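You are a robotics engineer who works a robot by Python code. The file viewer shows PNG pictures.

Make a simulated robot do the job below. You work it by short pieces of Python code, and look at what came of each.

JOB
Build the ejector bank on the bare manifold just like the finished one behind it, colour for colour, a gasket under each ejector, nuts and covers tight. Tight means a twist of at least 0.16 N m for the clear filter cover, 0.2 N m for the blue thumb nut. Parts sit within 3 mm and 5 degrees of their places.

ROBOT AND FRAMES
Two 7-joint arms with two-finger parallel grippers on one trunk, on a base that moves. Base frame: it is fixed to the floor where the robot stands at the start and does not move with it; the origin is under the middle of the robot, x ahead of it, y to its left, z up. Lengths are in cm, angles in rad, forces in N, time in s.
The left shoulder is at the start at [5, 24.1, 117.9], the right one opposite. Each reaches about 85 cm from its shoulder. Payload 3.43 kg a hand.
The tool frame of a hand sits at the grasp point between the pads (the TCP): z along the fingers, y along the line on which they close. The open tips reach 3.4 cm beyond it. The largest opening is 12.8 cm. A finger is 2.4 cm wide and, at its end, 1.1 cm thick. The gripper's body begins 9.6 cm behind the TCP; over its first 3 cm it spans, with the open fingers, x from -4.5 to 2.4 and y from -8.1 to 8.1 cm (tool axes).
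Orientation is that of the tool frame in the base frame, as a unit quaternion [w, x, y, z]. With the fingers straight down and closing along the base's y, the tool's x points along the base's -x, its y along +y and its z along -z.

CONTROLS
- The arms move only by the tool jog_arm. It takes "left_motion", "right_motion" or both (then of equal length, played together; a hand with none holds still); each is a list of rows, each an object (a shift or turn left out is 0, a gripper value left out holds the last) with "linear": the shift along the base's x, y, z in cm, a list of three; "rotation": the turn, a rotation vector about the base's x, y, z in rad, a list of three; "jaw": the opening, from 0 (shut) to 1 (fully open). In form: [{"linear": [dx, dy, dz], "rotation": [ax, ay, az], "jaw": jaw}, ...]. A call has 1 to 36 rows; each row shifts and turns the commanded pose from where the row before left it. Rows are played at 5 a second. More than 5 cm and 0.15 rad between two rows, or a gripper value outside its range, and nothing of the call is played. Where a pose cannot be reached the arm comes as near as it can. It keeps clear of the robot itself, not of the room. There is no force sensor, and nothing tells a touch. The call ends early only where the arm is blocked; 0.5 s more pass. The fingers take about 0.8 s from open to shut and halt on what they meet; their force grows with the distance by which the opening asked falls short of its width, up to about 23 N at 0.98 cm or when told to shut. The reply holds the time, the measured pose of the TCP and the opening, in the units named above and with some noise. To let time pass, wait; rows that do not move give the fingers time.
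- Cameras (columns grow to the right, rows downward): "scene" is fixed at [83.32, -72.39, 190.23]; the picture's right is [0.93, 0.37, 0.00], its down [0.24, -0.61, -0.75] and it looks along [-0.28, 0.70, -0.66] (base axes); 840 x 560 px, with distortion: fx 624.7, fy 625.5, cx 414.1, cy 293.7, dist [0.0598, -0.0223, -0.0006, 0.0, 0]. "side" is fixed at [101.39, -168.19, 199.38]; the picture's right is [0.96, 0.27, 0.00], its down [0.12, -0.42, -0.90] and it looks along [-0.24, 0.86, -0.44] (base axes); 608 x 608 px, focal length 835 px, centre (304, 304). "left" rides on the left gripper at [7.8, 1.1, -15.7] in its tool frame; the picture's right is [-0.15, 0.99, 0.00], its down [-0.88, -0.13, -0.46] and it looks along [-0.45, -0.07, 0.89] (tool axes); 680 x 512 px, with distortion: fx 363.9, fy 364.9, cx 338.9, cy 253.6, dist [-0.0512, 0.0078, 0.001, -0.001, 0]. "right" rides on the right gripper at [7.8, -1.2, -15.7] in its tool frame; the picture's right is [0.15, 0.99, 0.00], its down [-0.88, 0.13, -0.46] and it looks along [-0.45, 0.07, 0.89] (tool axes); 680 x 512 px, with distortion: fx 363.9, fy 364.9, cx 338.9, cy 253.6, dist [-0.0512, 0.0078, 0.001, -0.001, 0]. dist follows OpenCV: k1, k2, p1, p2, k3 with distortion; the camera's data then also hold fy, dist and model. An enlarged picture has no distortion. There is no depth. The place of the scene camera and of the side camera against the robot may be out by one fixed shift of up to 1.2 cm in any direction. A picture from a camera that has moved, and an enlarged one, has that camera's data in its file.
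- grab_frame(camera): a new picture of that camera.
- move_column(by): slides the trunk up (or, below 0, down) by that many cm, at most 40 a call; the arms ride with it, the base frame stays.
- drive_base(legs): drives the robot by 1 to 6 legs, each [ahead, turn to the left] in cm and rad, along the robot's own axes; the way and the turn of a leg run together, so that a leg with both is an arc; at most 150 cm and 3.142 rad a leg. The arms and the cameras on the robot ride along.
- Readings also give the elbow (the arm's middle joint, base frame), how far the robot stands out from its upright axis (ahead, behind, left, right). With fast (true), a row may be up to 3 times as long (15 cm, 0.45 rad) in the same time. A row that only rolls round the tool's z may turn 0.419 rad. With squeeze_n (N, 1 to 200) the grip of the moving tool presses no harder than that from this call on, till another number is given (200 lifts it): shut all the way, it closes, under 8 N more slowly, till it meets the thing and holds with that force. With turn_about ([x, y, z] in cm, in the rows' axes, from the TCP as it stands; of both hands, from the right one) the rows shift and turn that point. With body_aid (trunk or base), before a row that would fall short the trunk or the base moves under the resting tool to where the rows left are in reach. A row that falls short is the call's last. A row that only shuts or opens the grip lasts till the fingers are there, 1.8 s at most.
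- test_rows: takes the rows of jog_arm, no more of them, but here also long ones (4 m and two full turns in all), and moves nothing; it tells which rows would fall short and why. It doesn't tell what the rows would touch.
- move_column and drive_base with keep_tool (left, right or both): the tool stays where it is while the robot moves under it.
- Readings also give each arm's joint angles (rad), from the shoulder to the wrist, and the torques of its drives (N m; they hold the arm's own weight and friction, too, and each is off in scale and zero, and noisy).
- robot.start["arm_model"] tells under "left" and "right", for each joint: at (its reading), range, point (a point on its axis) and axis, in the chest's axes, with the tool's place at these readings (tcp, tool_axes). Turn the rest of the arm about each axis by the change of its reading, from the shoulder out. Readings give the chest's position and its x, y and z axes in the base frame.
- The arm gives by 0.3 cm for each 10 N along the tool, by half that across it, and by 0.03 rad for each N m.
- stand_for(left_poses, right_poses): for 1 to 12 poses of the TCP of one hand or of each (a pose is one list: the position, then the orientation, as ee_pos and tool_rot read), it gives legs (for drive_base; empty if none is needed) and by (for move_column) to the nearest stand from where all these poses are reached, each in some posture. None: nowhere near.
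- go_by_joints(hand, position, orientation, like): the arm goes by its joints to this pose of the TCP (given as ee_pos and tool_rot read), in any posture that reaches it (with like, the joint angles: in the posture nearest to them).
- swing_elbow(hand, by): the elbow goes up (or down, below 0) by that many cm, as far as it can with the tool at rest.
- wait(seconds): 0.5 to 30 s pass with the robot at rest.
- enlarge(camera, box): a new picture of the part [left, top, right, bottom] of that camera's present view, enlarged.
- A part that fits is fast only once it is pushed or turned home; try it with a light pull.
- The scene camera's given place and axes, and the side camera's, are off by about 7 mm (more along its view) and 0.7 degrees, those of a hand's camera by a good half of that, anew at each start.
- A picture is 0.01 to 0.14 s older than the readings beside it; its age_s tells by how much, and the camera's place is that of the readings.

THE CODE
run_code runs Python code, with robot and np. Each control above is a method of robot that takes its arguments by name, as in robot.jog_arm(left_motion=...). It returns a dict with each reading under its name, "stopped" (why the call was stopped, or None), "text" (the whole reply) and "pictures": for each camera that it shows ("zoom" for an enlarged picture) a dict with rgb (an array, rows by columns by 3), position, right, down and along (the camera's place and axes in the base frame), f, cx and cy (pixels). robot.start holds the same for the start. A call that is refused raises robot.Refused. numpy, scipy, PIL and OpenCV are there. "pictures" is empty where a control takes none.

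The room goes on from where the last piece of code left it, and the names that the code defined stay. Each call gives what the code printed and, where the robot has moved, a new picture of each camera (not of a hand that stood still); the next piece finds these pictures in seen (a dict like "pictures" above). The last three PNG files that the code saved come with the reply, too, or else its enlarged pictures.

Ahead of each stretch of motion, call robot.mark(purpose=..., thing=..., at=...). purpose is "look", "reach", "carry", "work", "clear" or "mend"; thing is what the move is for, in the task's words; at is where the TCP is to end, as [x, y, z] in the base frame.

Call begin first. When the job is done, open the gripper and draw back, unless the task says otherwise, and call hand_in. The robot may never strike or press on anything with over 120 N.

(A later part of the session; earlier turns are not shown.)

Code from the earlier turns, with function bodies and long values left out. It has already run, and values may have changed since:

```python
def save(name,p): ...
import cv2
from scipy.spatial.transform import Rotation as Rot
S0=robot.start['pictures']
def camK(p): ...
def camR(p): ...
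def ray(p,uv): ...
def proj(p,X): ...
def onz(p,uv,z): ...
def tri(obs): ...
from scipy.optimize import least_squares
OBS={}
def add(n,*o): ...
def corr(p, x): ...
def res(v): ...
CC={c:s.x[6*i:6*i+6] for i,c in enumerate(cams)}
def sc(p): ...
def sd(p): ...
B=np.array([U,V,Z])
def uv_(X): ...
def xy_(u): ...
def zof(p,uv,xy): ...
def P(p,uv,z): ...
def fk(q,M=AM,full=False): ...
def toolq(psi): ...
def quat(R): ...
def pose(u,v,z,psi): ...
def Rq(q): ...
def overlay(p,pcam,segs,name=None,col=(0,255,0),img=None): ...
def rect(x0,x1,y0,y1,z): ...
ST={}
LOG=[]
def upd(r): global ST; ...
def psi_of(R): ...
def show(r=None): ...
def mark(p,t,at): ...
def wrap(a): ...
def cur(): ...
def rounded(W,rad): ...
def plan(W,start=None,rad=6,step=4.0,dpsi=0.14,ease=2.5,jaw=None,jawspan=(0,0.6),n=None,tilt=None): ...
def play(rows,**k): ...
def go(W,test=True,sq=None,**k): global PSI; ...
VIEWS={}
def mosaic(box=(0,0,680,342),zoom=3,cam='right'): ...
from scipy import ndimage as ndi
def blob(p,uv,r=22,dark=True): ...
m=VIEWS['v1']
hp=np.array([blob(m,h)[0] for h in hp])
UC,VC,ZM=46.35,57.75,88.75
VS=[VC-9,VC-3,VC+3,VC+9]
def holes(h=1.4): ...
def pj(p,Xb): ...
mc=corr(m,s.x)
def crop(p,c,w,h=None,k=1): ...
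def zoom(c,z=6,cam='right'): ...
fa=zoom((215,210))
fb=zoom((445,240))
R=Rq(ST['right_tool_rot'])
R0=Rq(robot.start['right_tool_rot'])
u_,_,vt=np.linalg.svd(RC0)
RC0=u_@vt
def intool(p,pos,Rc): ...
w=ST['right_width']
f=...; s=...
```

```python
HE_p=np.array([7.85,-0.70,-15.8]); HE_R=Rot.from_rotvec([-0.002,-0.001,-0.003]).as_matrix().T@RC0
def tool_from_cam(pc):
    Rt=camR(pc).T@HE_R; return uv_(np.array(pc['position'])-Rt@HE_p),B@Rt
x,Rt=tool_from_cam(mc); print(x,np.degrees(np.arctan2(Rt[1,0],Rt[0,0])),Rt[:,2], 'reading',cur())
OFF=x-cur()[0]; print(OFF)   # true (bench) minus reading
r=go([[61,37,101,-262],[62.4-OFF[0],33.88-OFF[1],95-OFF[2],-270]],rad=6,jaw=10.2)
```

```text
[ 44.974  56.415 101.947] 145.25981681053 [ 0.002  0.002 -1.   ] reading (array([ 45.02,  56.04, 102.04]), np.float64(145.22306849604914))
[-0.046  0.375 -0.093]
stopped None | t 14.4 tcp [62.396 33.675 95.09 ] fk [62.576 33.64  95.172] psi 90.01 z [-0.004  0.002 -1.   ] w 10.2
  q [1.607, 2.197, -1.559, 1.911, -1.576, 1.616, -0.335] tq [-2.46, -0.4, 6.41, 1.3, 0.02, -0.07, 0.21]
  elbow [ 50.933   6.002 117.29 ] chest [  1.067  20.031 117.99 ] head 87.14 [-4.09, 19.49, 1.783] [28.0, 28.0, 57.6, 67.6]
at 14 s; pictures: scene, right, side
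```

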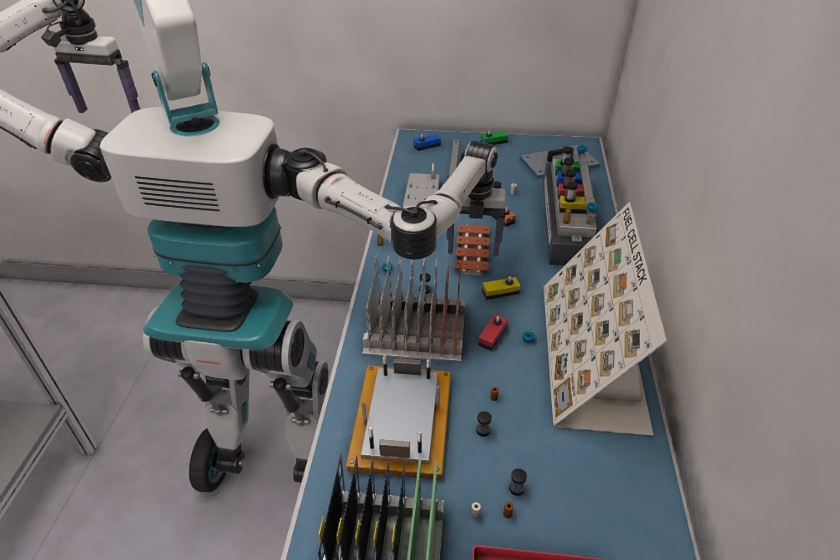

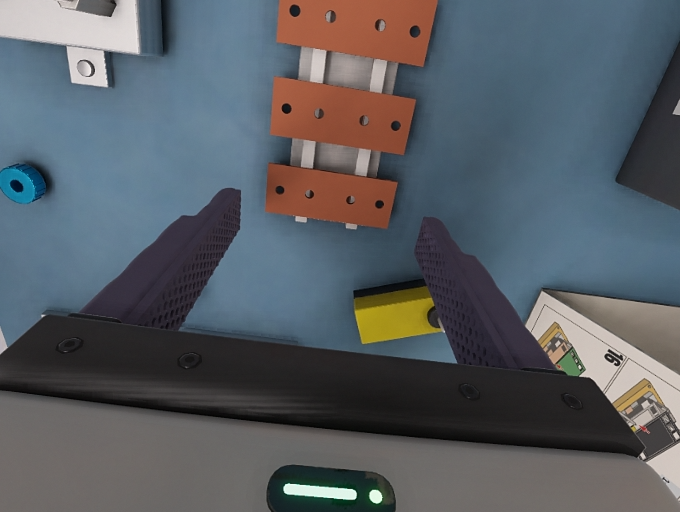

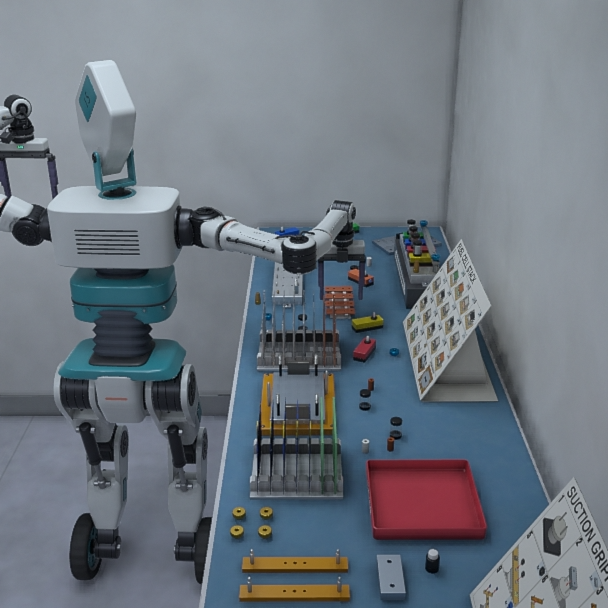

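```python
m=mosaic((220,0,450,256),zoom=3); VIEWS['v2']=m; save('a.png',m); print(m['rgb'].shape)
g=zoom((332,200),4.5);save('b.png',g)
R=Rq(ST['right_tool_rot']);print(R.T@(m['position']-np.array(ST['right_ee_pos'])),camR(m)@R)
```

```text
(793, 719, 3)
[  7.725  -1.112 -15.681] [[ 0.146  0.989 -0.001]
 [-0.88   0.13  -0.457]
 [-0.452  0.068  0.889]]
at 14 s; pictures: a.png, b.png
```

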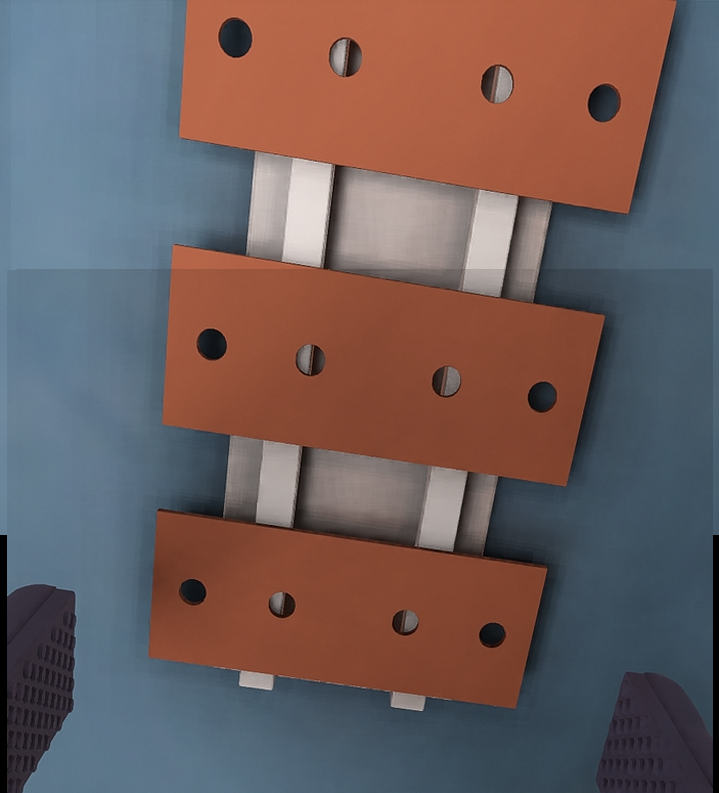

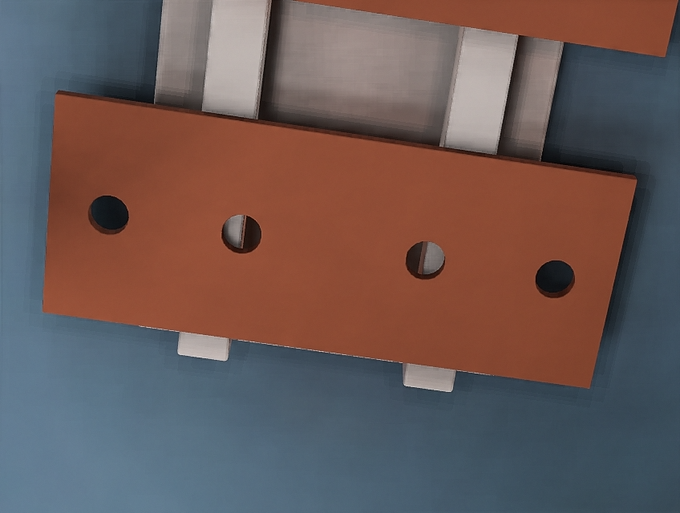

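```python
def hand(p,off=None,dyaw=0):
    """camera of picture p from the tool reading and my hand-eye fit"""
    st=p['st']; off=OFF if off is None else off
    Rt=camR(p).T@RC0; Rt=Rot.from_rotvec([0,0,dyaw]).as_matrix()@Rt
    x=np.array(st['right_ee_pos'])+xy_(off); q=dict(p); q['position']=x+Rt@HE_p; q['right'],q['down'],q['along']=HE_R@Rt.T; return q
def rz(a): return Rot.from_rotvec([0,0,a]).as_matrix()
def fit(obs,x0,fixz=None,verbose=True):
    """obs: (cam, model points, pixels); level body with pose u,v,z,yaw"""
    def f(x):
        c=np.array([x[0],x[1],x[2] if fixz is None else fixz])
        return np.concatenate([(pj(p,np.array(M,float)@rz(x[3]).T+c)-np.array(px,float)).ravel() for p,M,px in obs]+[[0 if fixz is None else x[2]-fixz]])
    s=least_squares(f,x0)
    if verbose: print('fit',s.x[:3],'yaw %.2f'%np.degrees(s.x[3]),'rms %.2f max %.2f'%(np.sqrt(np.mean(s.fun**2)),np.abs(s.fun).max()))
    return s.x
GH=[[-3.4,0,0],[-1.4,0,0],[1.4,0,0],[3.4,0,0]]
gc=hand(g); x=fit([(gc,GH,[(108.5,215),(241.5,234),(425.5,260.5),(555,279)])],[62.4,33.9,87.3,0])
print([P(gc,c,x[2])-x[:3] for c in [(56,95),(637,180),(590,388),(43,312)]], 'hole d',np.linalg.norm(P(gc,(88,213),x[2])-P(gc,(129,217),x[2])))
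a=onz(gc,(637,180),x[2]);print('thick',x[2]-zof(gc,(636,173),a))
mc2=hand(m)
for px in [[(192.5,592),(282,604.5),(405.5,622.5),(492.5,635)],[(212,344),(311,360),(446.5,381.5),(542.5,397)],[(235,37.5),(345.5,57),(497,84),(604.5,103)]]:
    fit([(mc2,GH,px)],[62.4,38,87.3,0]); fit([(mc2,GH,px)],[62.4,38,87.3,0],fixz=x[2])
print(cur()[0]+OFF)
```

```text
fit [62.158 34.072 87.218] yaw 0.13 rms 0.07 max 0.14
[array([-4.285,  1.666,  0.   ]), array([4.293, 1.698, 0.   ]), array([ 4.303, -1.678,  0.   ]), array([-4.282, -1.702,  0.   ])] hole d 0.6122861984378747
thick 0.31648706046134123
fit [62.159 34.086 87.242] yaw 0.12 rms 0.10 max 0.20
fit [62.159 34.078 87.218] yaw 0.12 rms 0.13 max 0.24
fit [62.156 39.273 87.193] yaw 0.01 rms 0.15 max 0.33
fit [62.156 39.276 87.218] yaw 0.01 rms 0.18 max 0.40
fit [62.14  44.467 87.241] yaw 0.06 rms 0.15 max 0.35
fit [62.141 44.47  87.218] yaw 0.05 rms 0.18 max 0.38
[62.35  34.05  94.997]
at 14 s; pictures: none, as the robot has not moved
```

```python
def tcp(): return cur()[0]+OFF
def goto(W,**k):
    """waypoints in true bench coordinates"""
    return go([[w[0]-OFF[0],w[1]-OFF[1],w[2]-OFF[2],w[3]] for w in W],**k)
def grip(w=0,sq=None):
    k={} if sq is None else {'squeeze_n':sq}
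    r=upd(robot.jog_arm(right_motion=[{'jaw':w/12.8}],**k)); show(); return r
r=goto([[62.16,34.07,87.22-0.42+3.4,-270]],step=1.6,jaw=9.6)
grip(0,sq=18)
g=zoom((335,245),3.5);save('a.png',g)
```

```text
stopped None | t 16.4 tcp [62.265 33.69  90.31 ] fk [62.19  33.74  90.256] psi 89.76 z [-0.003 -0.002 -1.   ] w 9.58
  q [1.587, 2.189, -1.695, 1.911, -1.614, 1.471, -0.325] tq [-2.17, -0.26, 6.52, 1.54, 0.09, 0.01, 0.13]
  elbow [ 50.865   6.134 116.97 ] chest [  0.959  19.977 117.5  ] head 87.14 [-4.09, 19.49, 1.783] [28.0, 28.0, 57.5, 67.2]
stopped None | t 17.4 tcp [62.268 33.699 90.31 ] fk [62.249 33.714 90.254] psi 90.01 z [-0.003 -0.002 -1.   ] w 8.55
  q [1.587, 2.189, -1.695, 1.909, -1.614, 1.471, -0.325] tq [-2.42, 0.21, 6.57, 1.53, 0.09, -0.07, 0.15]
  elbow [ 50.865   6.134 116.97 ] chest [  0.959  19.977 117.5  ] head 87.14 [-4.09, 19.49, 1.783] [28.0, 28.0, 57.5, 67.2]
at 17 s; pictures: scene, right, side, a.png
```

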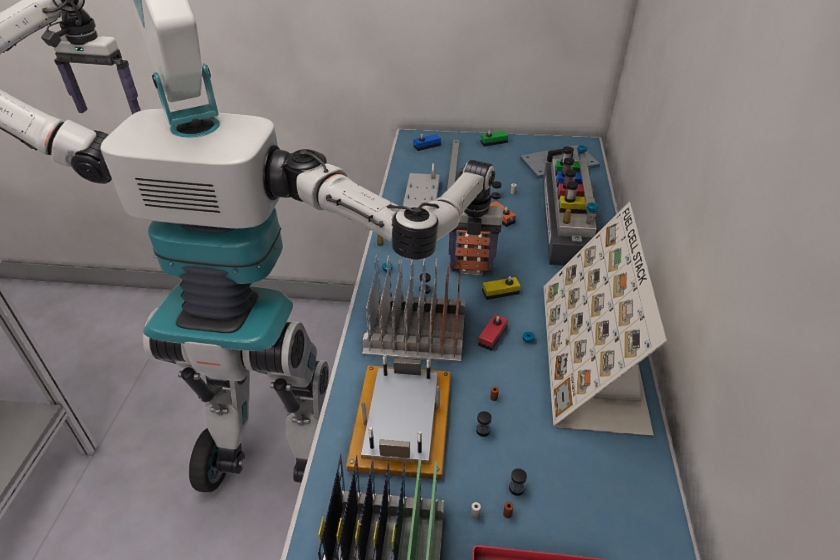

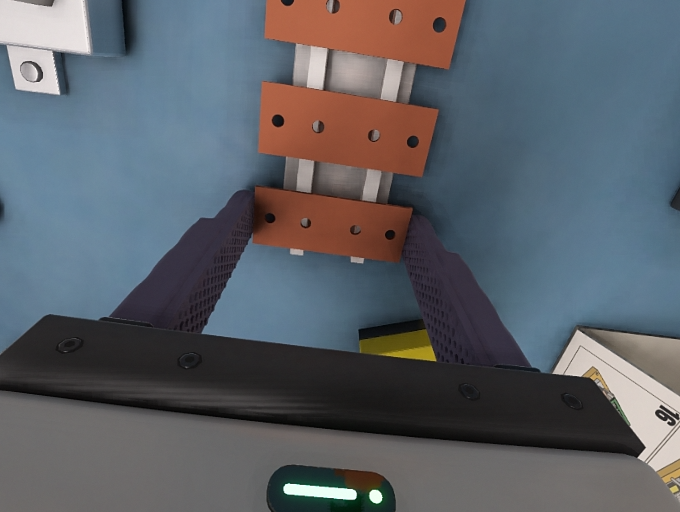

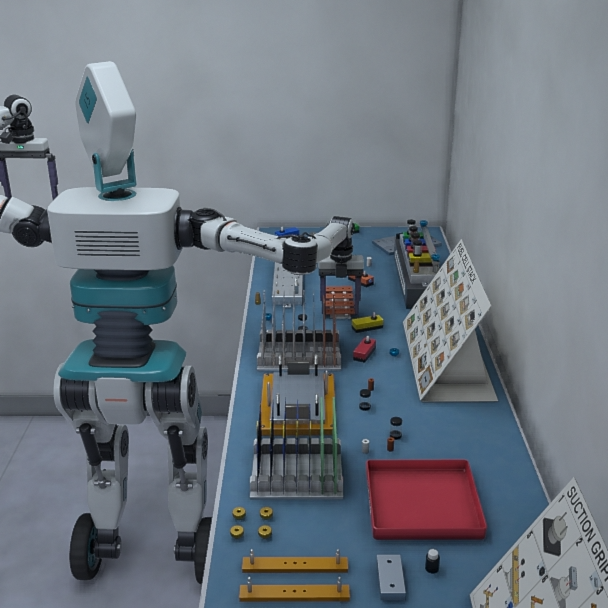

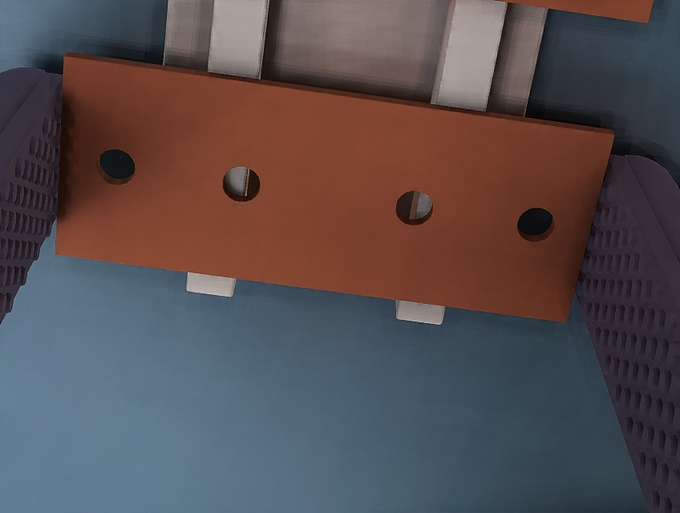

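```python
def spot(p,uv,rpx,thr=0.13):
    """centre of a round feature that differs from the ring of colour around it"""
    R_=int(rpx*1.55)+2; x,y=int(round(uv[0])),int(round(uv[1])); im=np.asarray(p['rgb']).astype(float)
    if x-R_<0 or y-R_<0 or x+R_>=im.shape[1] or y+R_>=im.shape[0]: return None
    a=cv2.GaussianBlur(im[y-R_:y+R_+1,x-R_:x+R_+1],(0,0),0.7); yy,xx=np.mgrid[-R_:R_+1,-R_:R_+1]; rr=np.hypot(xx,yy)
    ring=(rr>rpx*1.4)&(rr<=R_); A=np.c_[np.ones(ring.sum()),xx[ring],yy[ring]]; co=np.linalg.lstsq(A,a[ring],rcond=None)[0]
    bg=co[0]+xx[...,None]*co[1]+yy[...,None]*co[2]; d=np.linalg.norm(a-bg,axis=2)/np.linalg.norm(bg,axis=2)
    mk=ndi.binary_fill_holes(ndi.binary_closing((d>thr)&(rr<rpx*1.5),iterations=2)); lab,n=ndi.label(mk)
    if n==0: return None
    k=np.argmax(ndi.sum(mk,lab,range(1,n+1)))+1; pts_=np.argwhere(lab==k)[:,::-1].astype(np.int32); hull=cv2.convexHull(pts_); M=cv2.moments(hull)
    if M['m00']<1: return None
    return np.array([x-R_+M['m10']/M['m00'],y-R_+M['m01']/M['m00']])
def fit_spots(pc,M,x0,rad=0.3,fixz=None,it=3,thr=0.13):
    x=np.array(x0,float)
    for k in range(it):
        X=np.array(M,float)@rz(x[3]).T+x[:3]; px=pj(pc,X); rp=rad*pc['f']/((xy_(X[0])-pc['position'])@pc['along'])
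        ok=[(a,spot(pc,b,rp,thr)) for a,b in zip(M,px)]; ok=[(a,b) for a,b in ok if b is not None]
        x=fit([(pc,[a for a,b in ok],[b for a,b in ok])],x,fixz=fixz,verbose=(k==it-1))
    return x
gc=hand(g); x=fit_spots(gc,GH,[*(tcp()+[0,0,-3.0]),0]); print('in hand',x[:3]-tcp())
x=fit([(gc,GH,[(117,166.5),(241.5,184),(414.5,208),(535,224.5)])],x); print('in hand',x[:3]-tcp())
```

```text
fit [62.188 33.999 87.229] yaw 0.17 rms 0.07 max 0.14
in hand [-0.033 -0.075 -2.988]
fit [62.201 33.972 87.172] yaw 0.11 rms 0.23 max 0.50
in hand [-0.021 -0.102 -3.045]
at 17 s; pictures: none, as the robot has not moved
```

```python
mark('carry','gasket',[46.35,48.8,92.3])
p0=tcp()
r=goto([[p0[0],p0[1],97,-270],[56,47,99.5,-270],[46.38,48.83,98,-270],[46.38,48.83,93.85,-270]],rad=4,step=3.5)
m=mosaic((220,0,450,290),zoom=3); VIEWS['v3']=m; save('a.png',m)
```

```text
stopped None | t 20.2 tcp [46.208 48.319 93.84 ] fk [46.287 48.691 93.797] psi 90.01 z [-0.003 -0.002 -1.   ] w 8.55
  q [1.484, 1.705, -1.499, 2.152, -1.566, 1.552, 0.398] tq [3.19, 1.23, 6.02, 1.11, 0.04, -0.05, 0.15]
  elbow [ 56.132  20.34  117.87 ] chest [  0.953  20.186 117.61 ] head 87.14 [-4.09, 19.49, 1.783] [40.8, 28.0, 57.5, 61.0]
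at 20 s; pictures: scene, right, side, a.png
```

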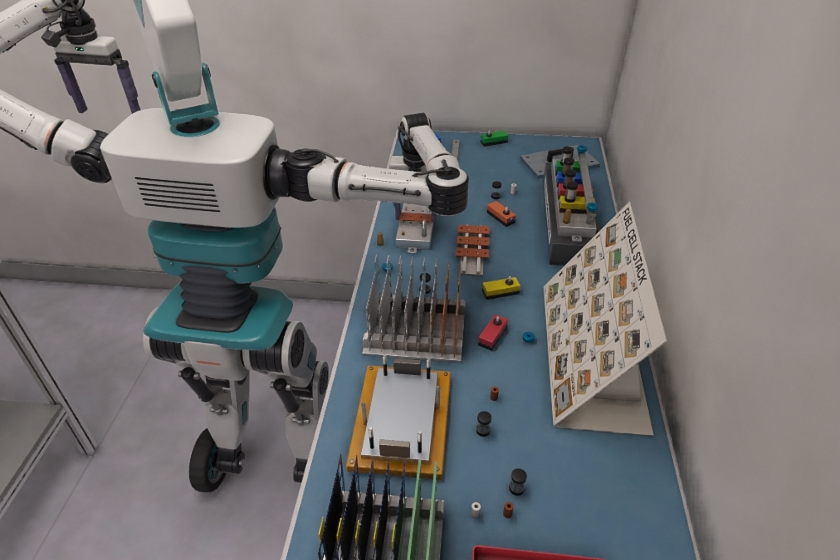

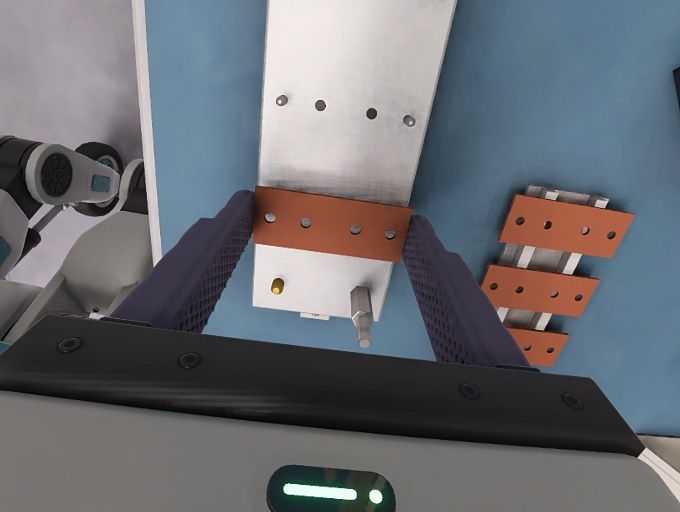

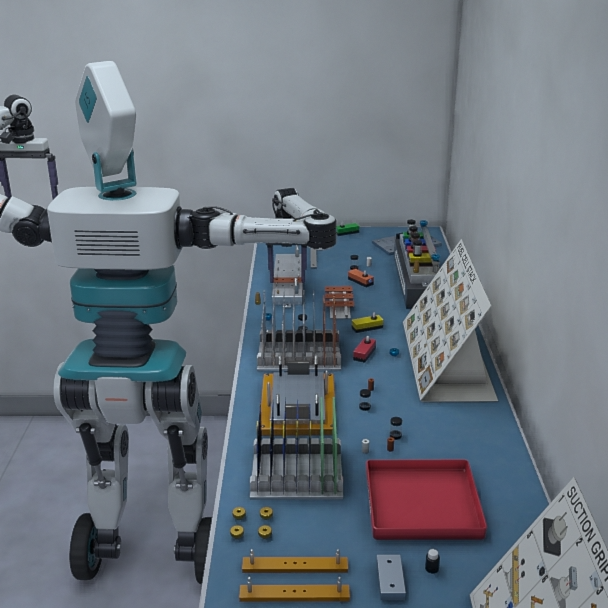

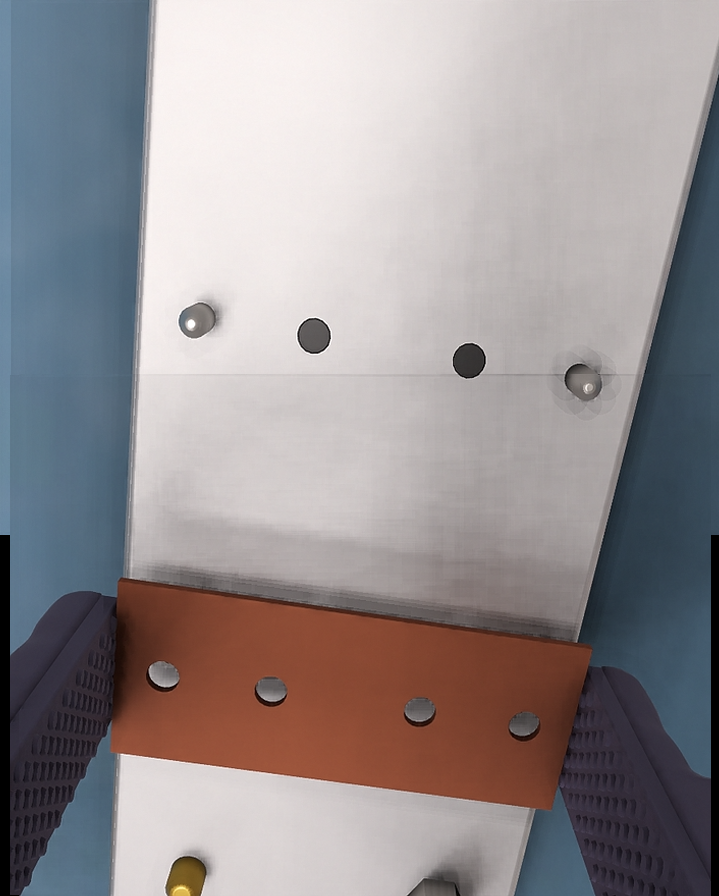

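```python
def man_holes(sts): return [[s*1.4,VS[i]-VC,0] for i in sts for s in(-1,1)]
def man_fit(p,sts):
    pc=hand(p); M=man_holes(sts); px=pj(pc,np.array(M)+[UC,VC,ZM]); r_=int(0.75*pc['f']/20)
    got=[blob(pc,a,r=r_)[0] for a in px]; x=fit([(pc,M,got)],[UC,VC,ZM,0]); return x
def station(x,i): return x[:3]+rz(x[3])@[0,VS[i]-VC,0]
xm=man_fit(m,[1]); print('station 1',station(xm,0),'station 2',station(xm,1))
xg=fit_spots(hand(m),GH,[*(tcp()+[0,0,-3.0]),0]); print('in hand',xg[:3]-tcp()); print('to go',station(xm,0)-xg[:3],np.degrees(xm[3]-xg[3]))
print('given cam - tcp',Rq(ST['right_tool_rot']).T@(m['position']-np.array(ST['right_ee_pos'])))
```

```text
fit [46.074 57.623 88.676] yaw 0.03 rms 0.00 max 0.00
station 1 [46.079 48.623 88.676] station 2 [46.076 54.623 88.676]
fit [46.127 48.619 90.754] yaw 0.13 rms 0.08 max 0.11
in hand [-0.035 -0.074 -2.993]
to go [-0.048  0.004 -2.078] -0.09556996698892997
given cam - tcp [  7.882  -1.131 -15.766]
at 20 s; pictures: none, as the robot has not moved
```

```python
EST=tcp()+(np.array([UC,VS[0],ZM])-station(xm,0))   # my estimate of the TCP, carried on by the commanded shifts
PSI=-270
def tcp(): return EST.copy()
def hand(p,dyaw=0):
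    Rt=camR(p).T@RC0; Rt=rz(dyaw)@Rt
    q=dict(p); q['position']=xy_(p['est'])+Rt@HE_p; q['right'],q['down'],q['along']=HE_R@Rt.T; return q
_mosaic,_zoom=mosaic,zoom
def mosaic(*a,**k): p=_mosaic(*a,**k); p['est']=EST.copy(); return p
def zoom(*a,**k): p=_zoom(*a,**k); p['est']=EST.copy(); return p
def goto(W,test=True,sq=None,**k):
    global PSI,EST
    rows=plan(W,start=[*EST,PSI],**k)
    if test:
        t=robot.test_rows(right_motion=rows[:36])
        if 'every row is in reach' not in t['text']: print('NOT MOVED:',t['text']); raise RuntimeError('reach')
    r=play(rows,**({} if sq is None else {'squeeze_n':sq})); PSI=W[-1][3]; EST=np.array(W[-1][:3],float)
    print('  est',EST,'est-reading',EST-cur()[0])
    if r['stopped']: raise RuntimeError(r['stopped'])
    return r
print(EST)
d=station(xm,0)-xg[:3]
r=goto([[EST[0]+d[0],EST[1]+d[1],EST[2]-1.62,-270.05]],step=0.6)
m=mosaic((220,80,446,250),zoom=3);save('a.png',m)
xm=man_fit(m,[1]);xg=fit_spots(hand(m),GH,[*(tcp()+[0,0,-3.0]),0]); print('in hand',xg[:3]-tcp()); print('to go',station(xm,0)-xg[:3],np.degrees(xm[3]-xg[3]))
```

```text
[46.433 48.821 93.821]
stopped None | t 21.5 tcp [46.318 48.497 92.45 ] fk [46.275 48.643 92.35 ] psi 90.01 z [-0.006 -0.002 -1.   ] w 8.55
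  q [1.454, 1.705, -1.524, 2.149, -1.59, 1.503, 0.394] tq [2.29, 1.83, 5.15, 0.74, -0.6, 0.02, 0.22]
  elbow [ 56.024  19.904 118.08 ] chest [  0.907  20.167 117.62 ] head 87.14 [-4.09, 19.49, 1.783] [40.7, 28.0, 57.6, 61.0]
  est [46.385 48.824 92.201] est-reading [ 0.067  0.328 -0.249]
fit [46.298 57.782 88.553] yaw 0.07 rms 0.00 max 0.00
fit [46.335 48.851 89.383] yaw 0.36 rms 0.85 max 1.24
in hand [-0.05   0.026 -2.817]
to go [-0.027 -0.069 -0.83 ] -0.29215297511994914
at 22 s; pictures: scene, right, side, a.png
```

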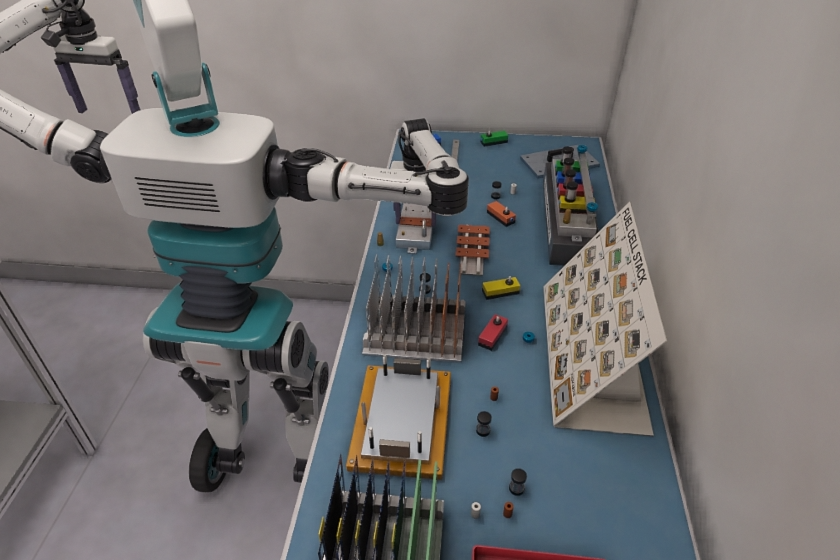

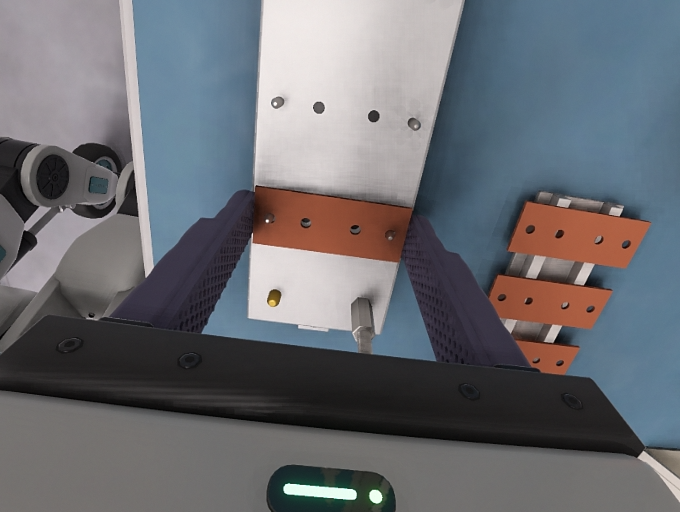

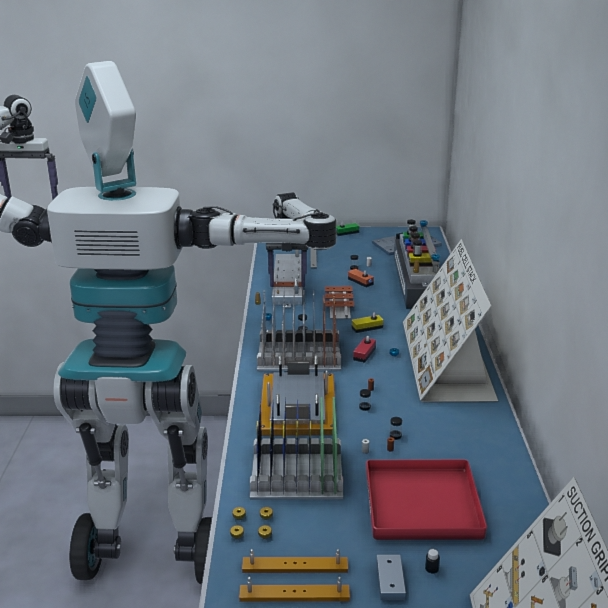

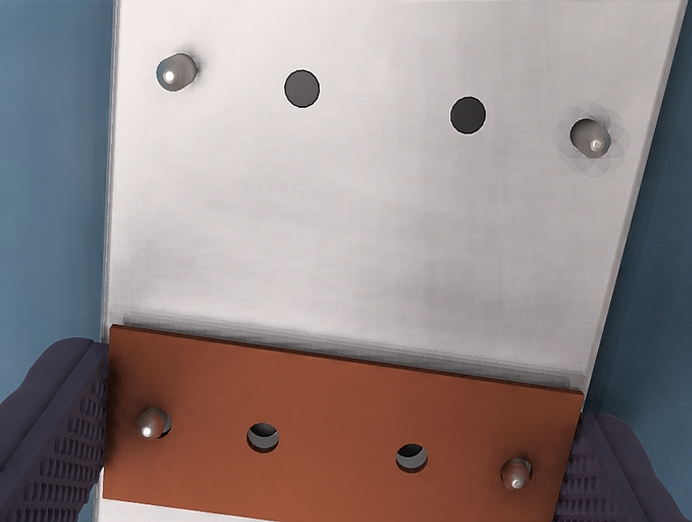

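```python
EST=EST+[0.05,-0.03,0]
mark('clear','gasket',[46.4,48.8,96])
grip(9.7)
m=mosaic((220,80,446,250),zoom=3);save('a.png',m)
xm=man_fit(m,[1]); print(station(xm,0))
```

```text
stopped None | t 22.3 tcp [46.552 48.402 92.38 ] fk [46.439 48.675 92.199] psi 89.92 z [-0.003  0.    -1.   ] w 9.65
  q [1.45, 1.705, -1.525, 2.145, -1.593, 1.499, 0.391] tq [2.86, 1.31, 5.93, 1.65, 0.0, 0.01, 0.2]
  elbow [ 56.024  19.904 118.08 ] chest [  0.929  20.172 117.61 ] head 87.13 [-4.09, 19.49, 1.783] [40.8, 28.0, 57.5, 61.0]
fit [46.158 57.723 88.708] yaw 0.16 rms 0.00 max 0.00
[46.183 48.723 88.708]
at 22 s; pictures: scene, right, side, a.png
```

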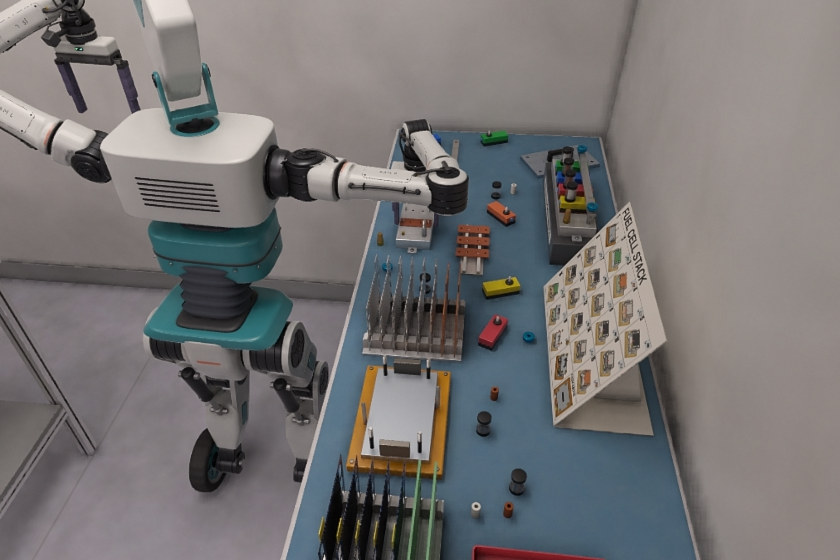

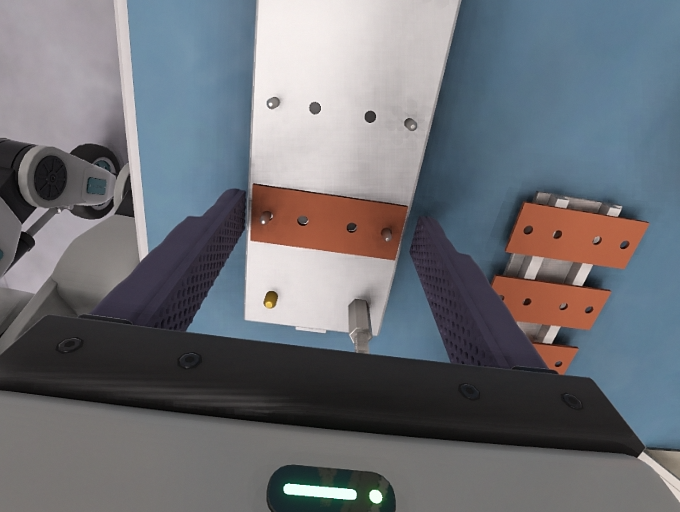

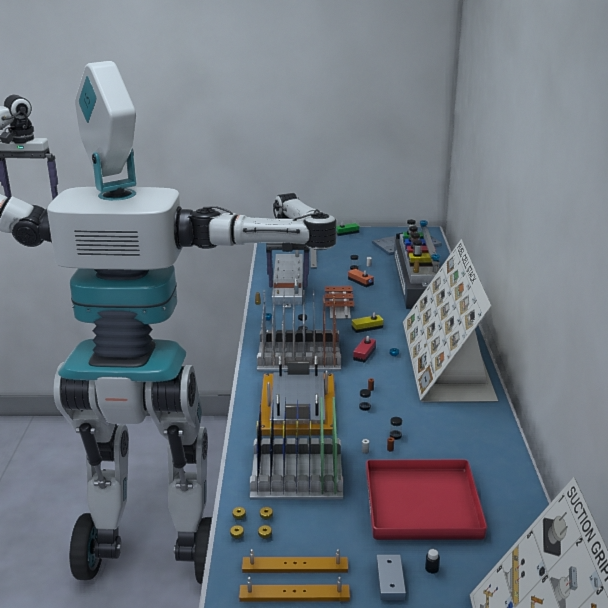

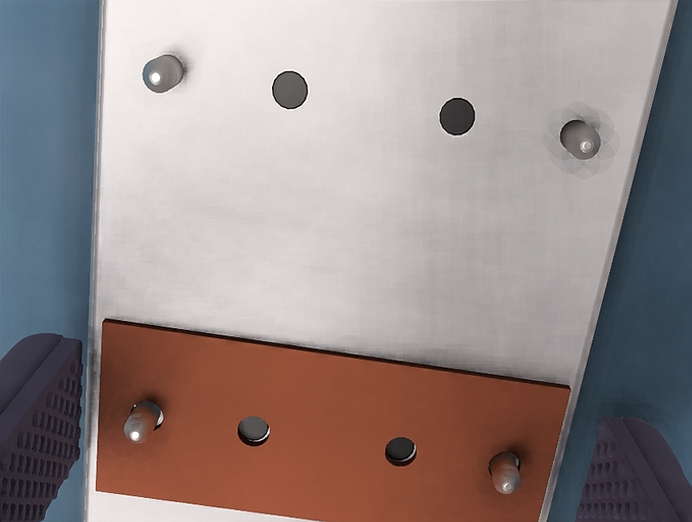

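```python
def anchor(xm,i):
    global EST
    EST=EST+(np.array([UC,VS[i],ZM])-station(xm,i)); print('  anchored',EST)
anchor(xm,1)
def gasket_pick(v):
    global EST
    mark('reach','gasket',[62.35,v,90.25])
    p0=tcp()
    goto([[p0[0],p0[1],97.5,-270],[58,(p0[1]+3*v)/4+2,99,-270],[62.35,v,97,-270],[62.35,v,93.3,-270]],rad=4,step=3.5,jaw=9.8)
    g=zoom((332,212),4); save('a.png',g)
    x=fit_spots(hand(g),GH,[62.35,v,87.27,0],it=4); print('gasket rel',x[:3]-tcp()); return x
x=gasket_pick(39.15)
```

```text
anchored [46.619 48.822 92.243]
stopped None | t 24.8 tcp [62.137 38.636 93.24 ] fk [62.011 38.795 93.231] psi 90.17 z [ 0.004 -0.005 -1.   ] w 9.74
  q [1.553, 2.044, -1.587, 1.861, -1.574, 1.543, -0.236] tq [-0.98, 1.13, 6.83, 1.45, 0.07, 0.05, 0.21]
  elbow [ 53.183  10.013 117.75 ] chest [  0.953  20.186 117.64 ] head 87.14 [-4.09, 19.49, 1.783] [31.8, 28.0, 57.5, 66.7]
  est [62.35 39.15 93.3 ] est-reading [0.213 0.514 0.06 ]
fit [62.501 39.338 87.257] yaw 0.13 rms 0.04 max 0.07
gasket rel [ 0.151  0.188 -6.043]
at 25 s; pictures: scene, right, side, a.png
```

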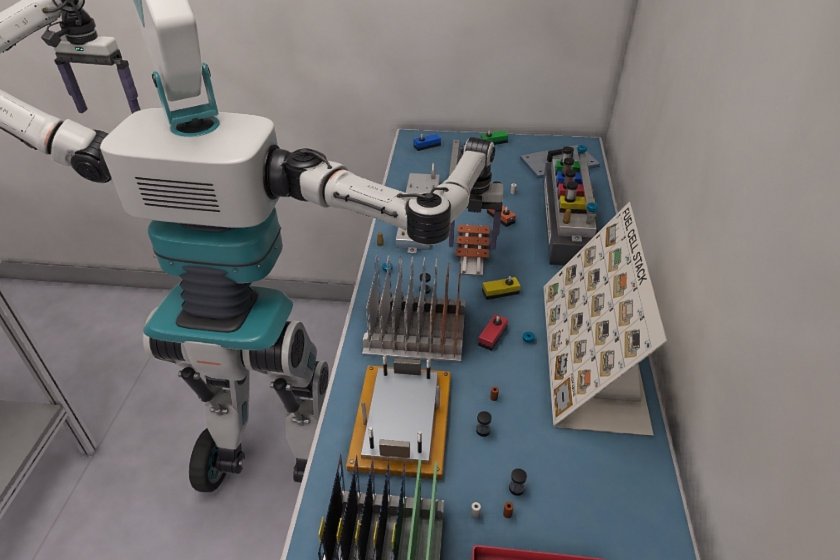

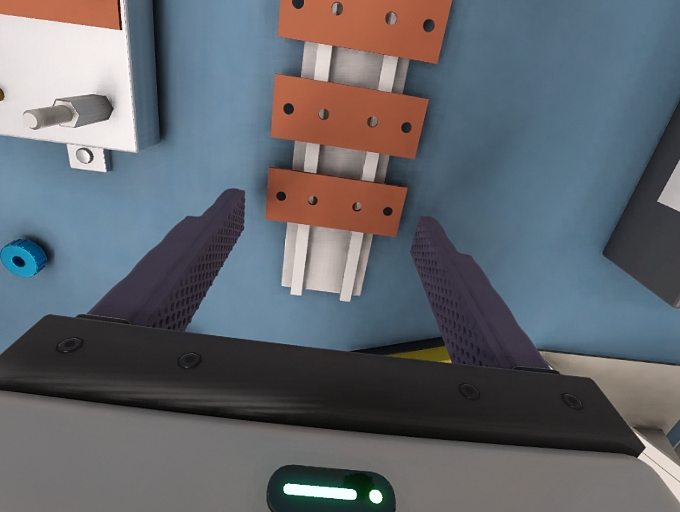

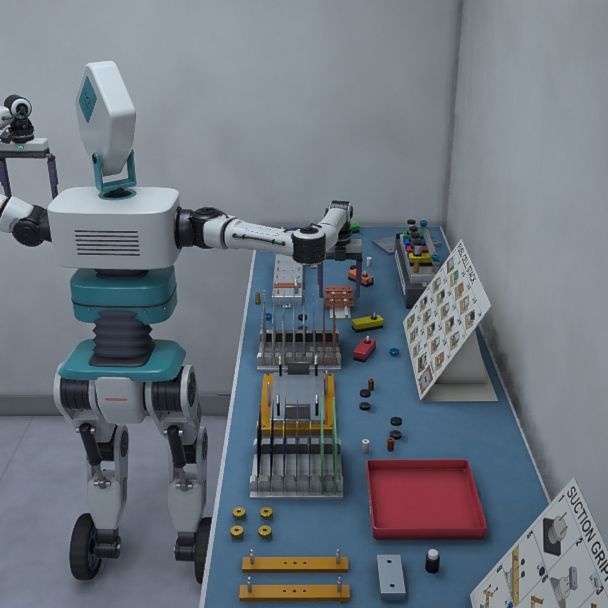

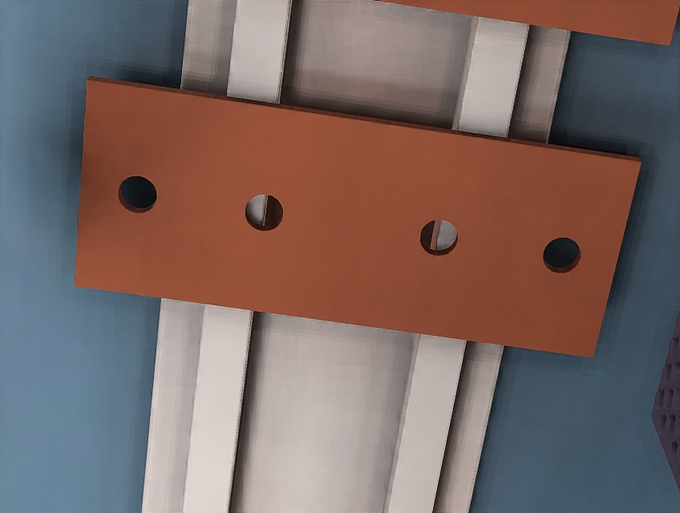

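```python
def gasket_carry(x,i,ref):
    goto([[x[0]-0.05,x[1]-0.05,x[2]+3.0,-270]],step=1.3)
    r=grip(0,sq=18); assert 8.3<r['right_width']<8.8
    mark('carry','gasket',[UC,VS[i],92.3]); p0=tcp()
    zt=96.5
    goto([[p0[0],p0[1],zt-1,-270],[58,VS[i]-3,zt+0.5,-270],[UC+0.1,VS[i],zt,-270],[UC+0.1,VS[i],93.8,-270]],rad=4,step=3.5,ease=3)
    m=mosaic((220,80,446,250),zoom=3);save('a.png',m)
    xg=fit_spots(hand(m),GH,[*(tcp()+[0,0,-3.0]),0]); print('in hand',xg[:3]-tcp())
    return m,xg
m,xg=gasket_carry(x,1,2)
xm=man_fit(m,[2]);d=station(xm,1)-xg[:3];print('to go',d,np.degrees(xm[3]-xg[3]))
```

```text
stopped None | t 26.7 tcp [62.223 38.8   90.15 ] fk [62.239 38.889 90.088] psi 90.08 z [ 0.004 -0.005 -1.   ] w 9.74
  q [1.545, 2.03, -1.679, 1.847, -1.599, 1.443, -0.234] tq [-0.81, 1.24, 6.36, 1.62, 0.08, -0.07, 0.11]
  elbow [ 53.248  10.254 117.66 ] chest [  1.031  20.051 117.52 ] head 87.14 [-4.09, 19.49, 1.783] [31.9, 28.0, 57.5, 66.8]
  est [62.451 39.288 90.257] est-reading [0.228 0.489 0.107]
stopped None | t 27.7 tcp [62.213 38.802 90.15 ] fk [62.271 38.815 90.09 ] psi 90.17 z [ 0.004 -0.005 -1.   ] w 8.55
  q [1.545, 2.032, -1.679, 1.847, -1.599, 1.443, -0.234] tq [-0.44, 1.05, 6.45, 1.4, 0.09, -0.03, 0.16]
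  elbow [ 53.248  10.254 117.66 ] chest [  1.031  20.051 117.52 ] head 87.14 [-4.09, 19.49, 1.783] [31.9, 28.0, 57.5, 66.8]
stopped None | t 30.5 tcp [46.191 54.479 93.75 ] fk [46.009 54.322 93.683] psi 89.92 z [ 0.     0.003 -1.   ] w 8.55
  q [1.466, 1.513, -1.477, 1.977, -1.581, 1.562, 0.412] tq [5.58, 1.79, 6.35, 1.4, 0.08, -0.11, 0.13]
  elbow [ 56.242  26.01  117.65 ] chest [  0.935  20.004 117.74 ] head 87.14 [-4.09, 19.49, 1.783] [46.5, 28.0, 57.5, 60.9]
  est [46.45 54.75 93.8 ] est-reading [0.259 0.271 0.05 ]
fit [46.429 54.817 90.947] yaw 0.07 rms 0.14 max 0.17
in hand [-0.021  0.067 -2.853]
fit [46.591 57.854 88.868] yaw 0.05 rms 0.00 max 0.00
to go [ 0.164  0.037 -2.079] -0.026567782934028977
at 31 s; pictures: scene, right, side, a.png
```

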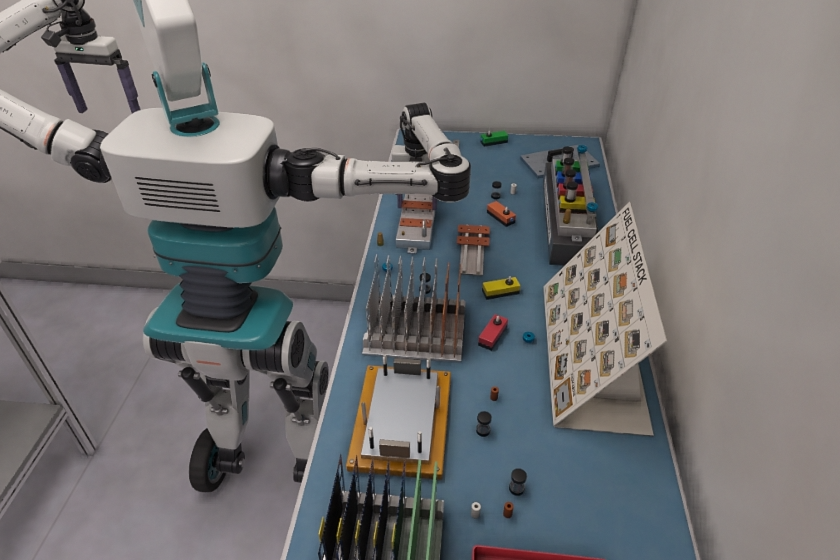

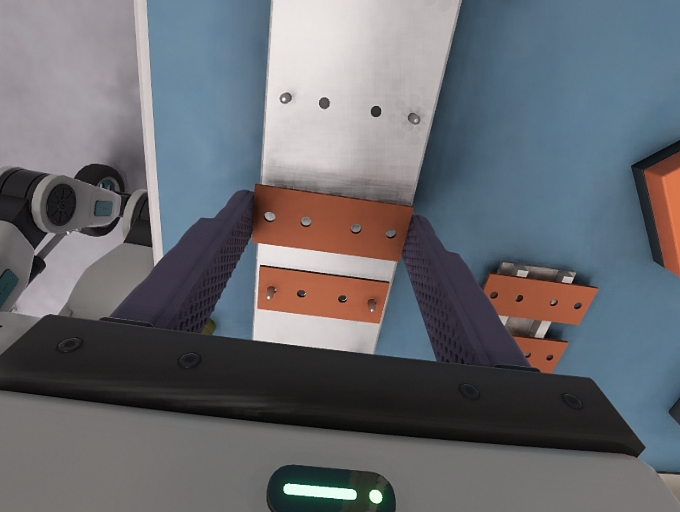

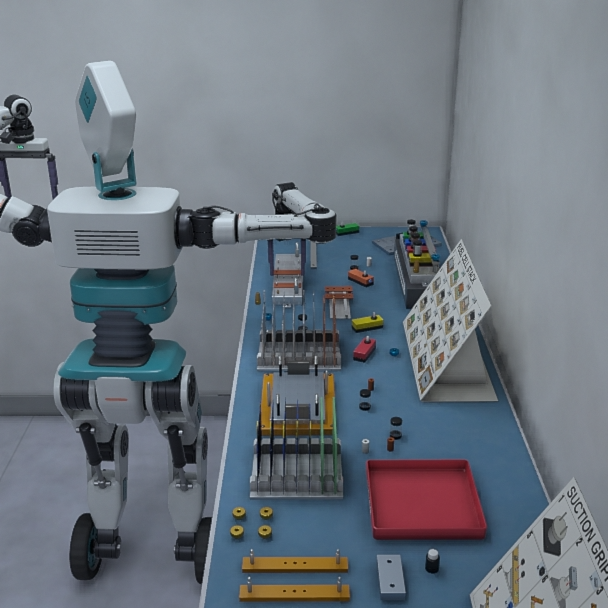

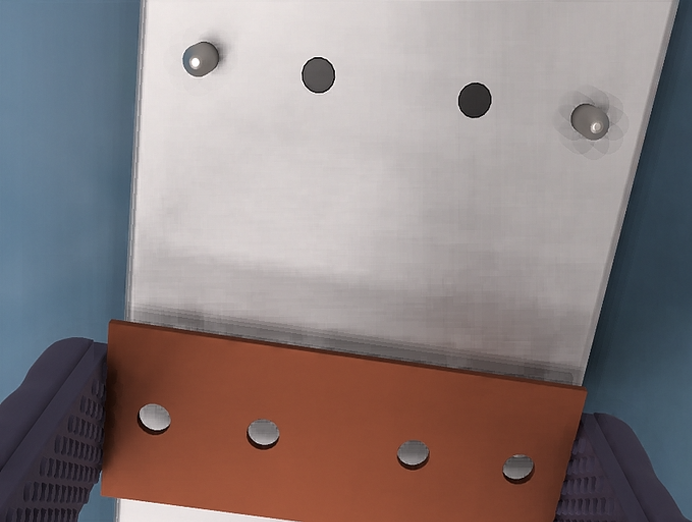

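```python
def gasket_set(xm,xg,i):
    d=station(xm,i)-xg[:3]; below=3.4+(xg[2]-EST[2]); t=EST+[d[0],d[1],d[2]+below+0.15]
    goto([[t[0],t[1],EST[2]-0.4,-270],[*t,-270]],step=0.6,rad=0.3)
    m=mosaic((220,80,446,250),zoom=3);save('a.png',m); return m
m=gasket_set(xm,xg,1); xm=man_fit(m,[2]); print(station(xm,1)-tcp())
```

```text
stopped None | t 31.8 tcp [46.208 54.236 92.46 ] fk [46.155 54.292 92.51 ] psi 90.08 z [ 0.002  0.004 -1.   ] w 8.55
  q [1.442, 1.517, -1.491, 1.977, -1.599, 1.525, 0.408] tq [4.65, 2.36, 5.47, 1.63, 0.24, 0.23, 0.2]
  elbow [ 56.556  25.945 117.47 ] chest [  0.94   20.023 117.74 ] head 87.14 [-4.09, 19.49, 1.783] [46.4, 28.0, 57.5, 60.9]
  est [46.614 54.787 92.418] est-reading [ 0.406  0.551 -0.042]
fit [46.61  57.914 88.692] yaw 0.07 rms 0.00 max 0.00
[-0.001  0.128 -3.726]
at 32 s; pictures: scene, right, side, a.png
```

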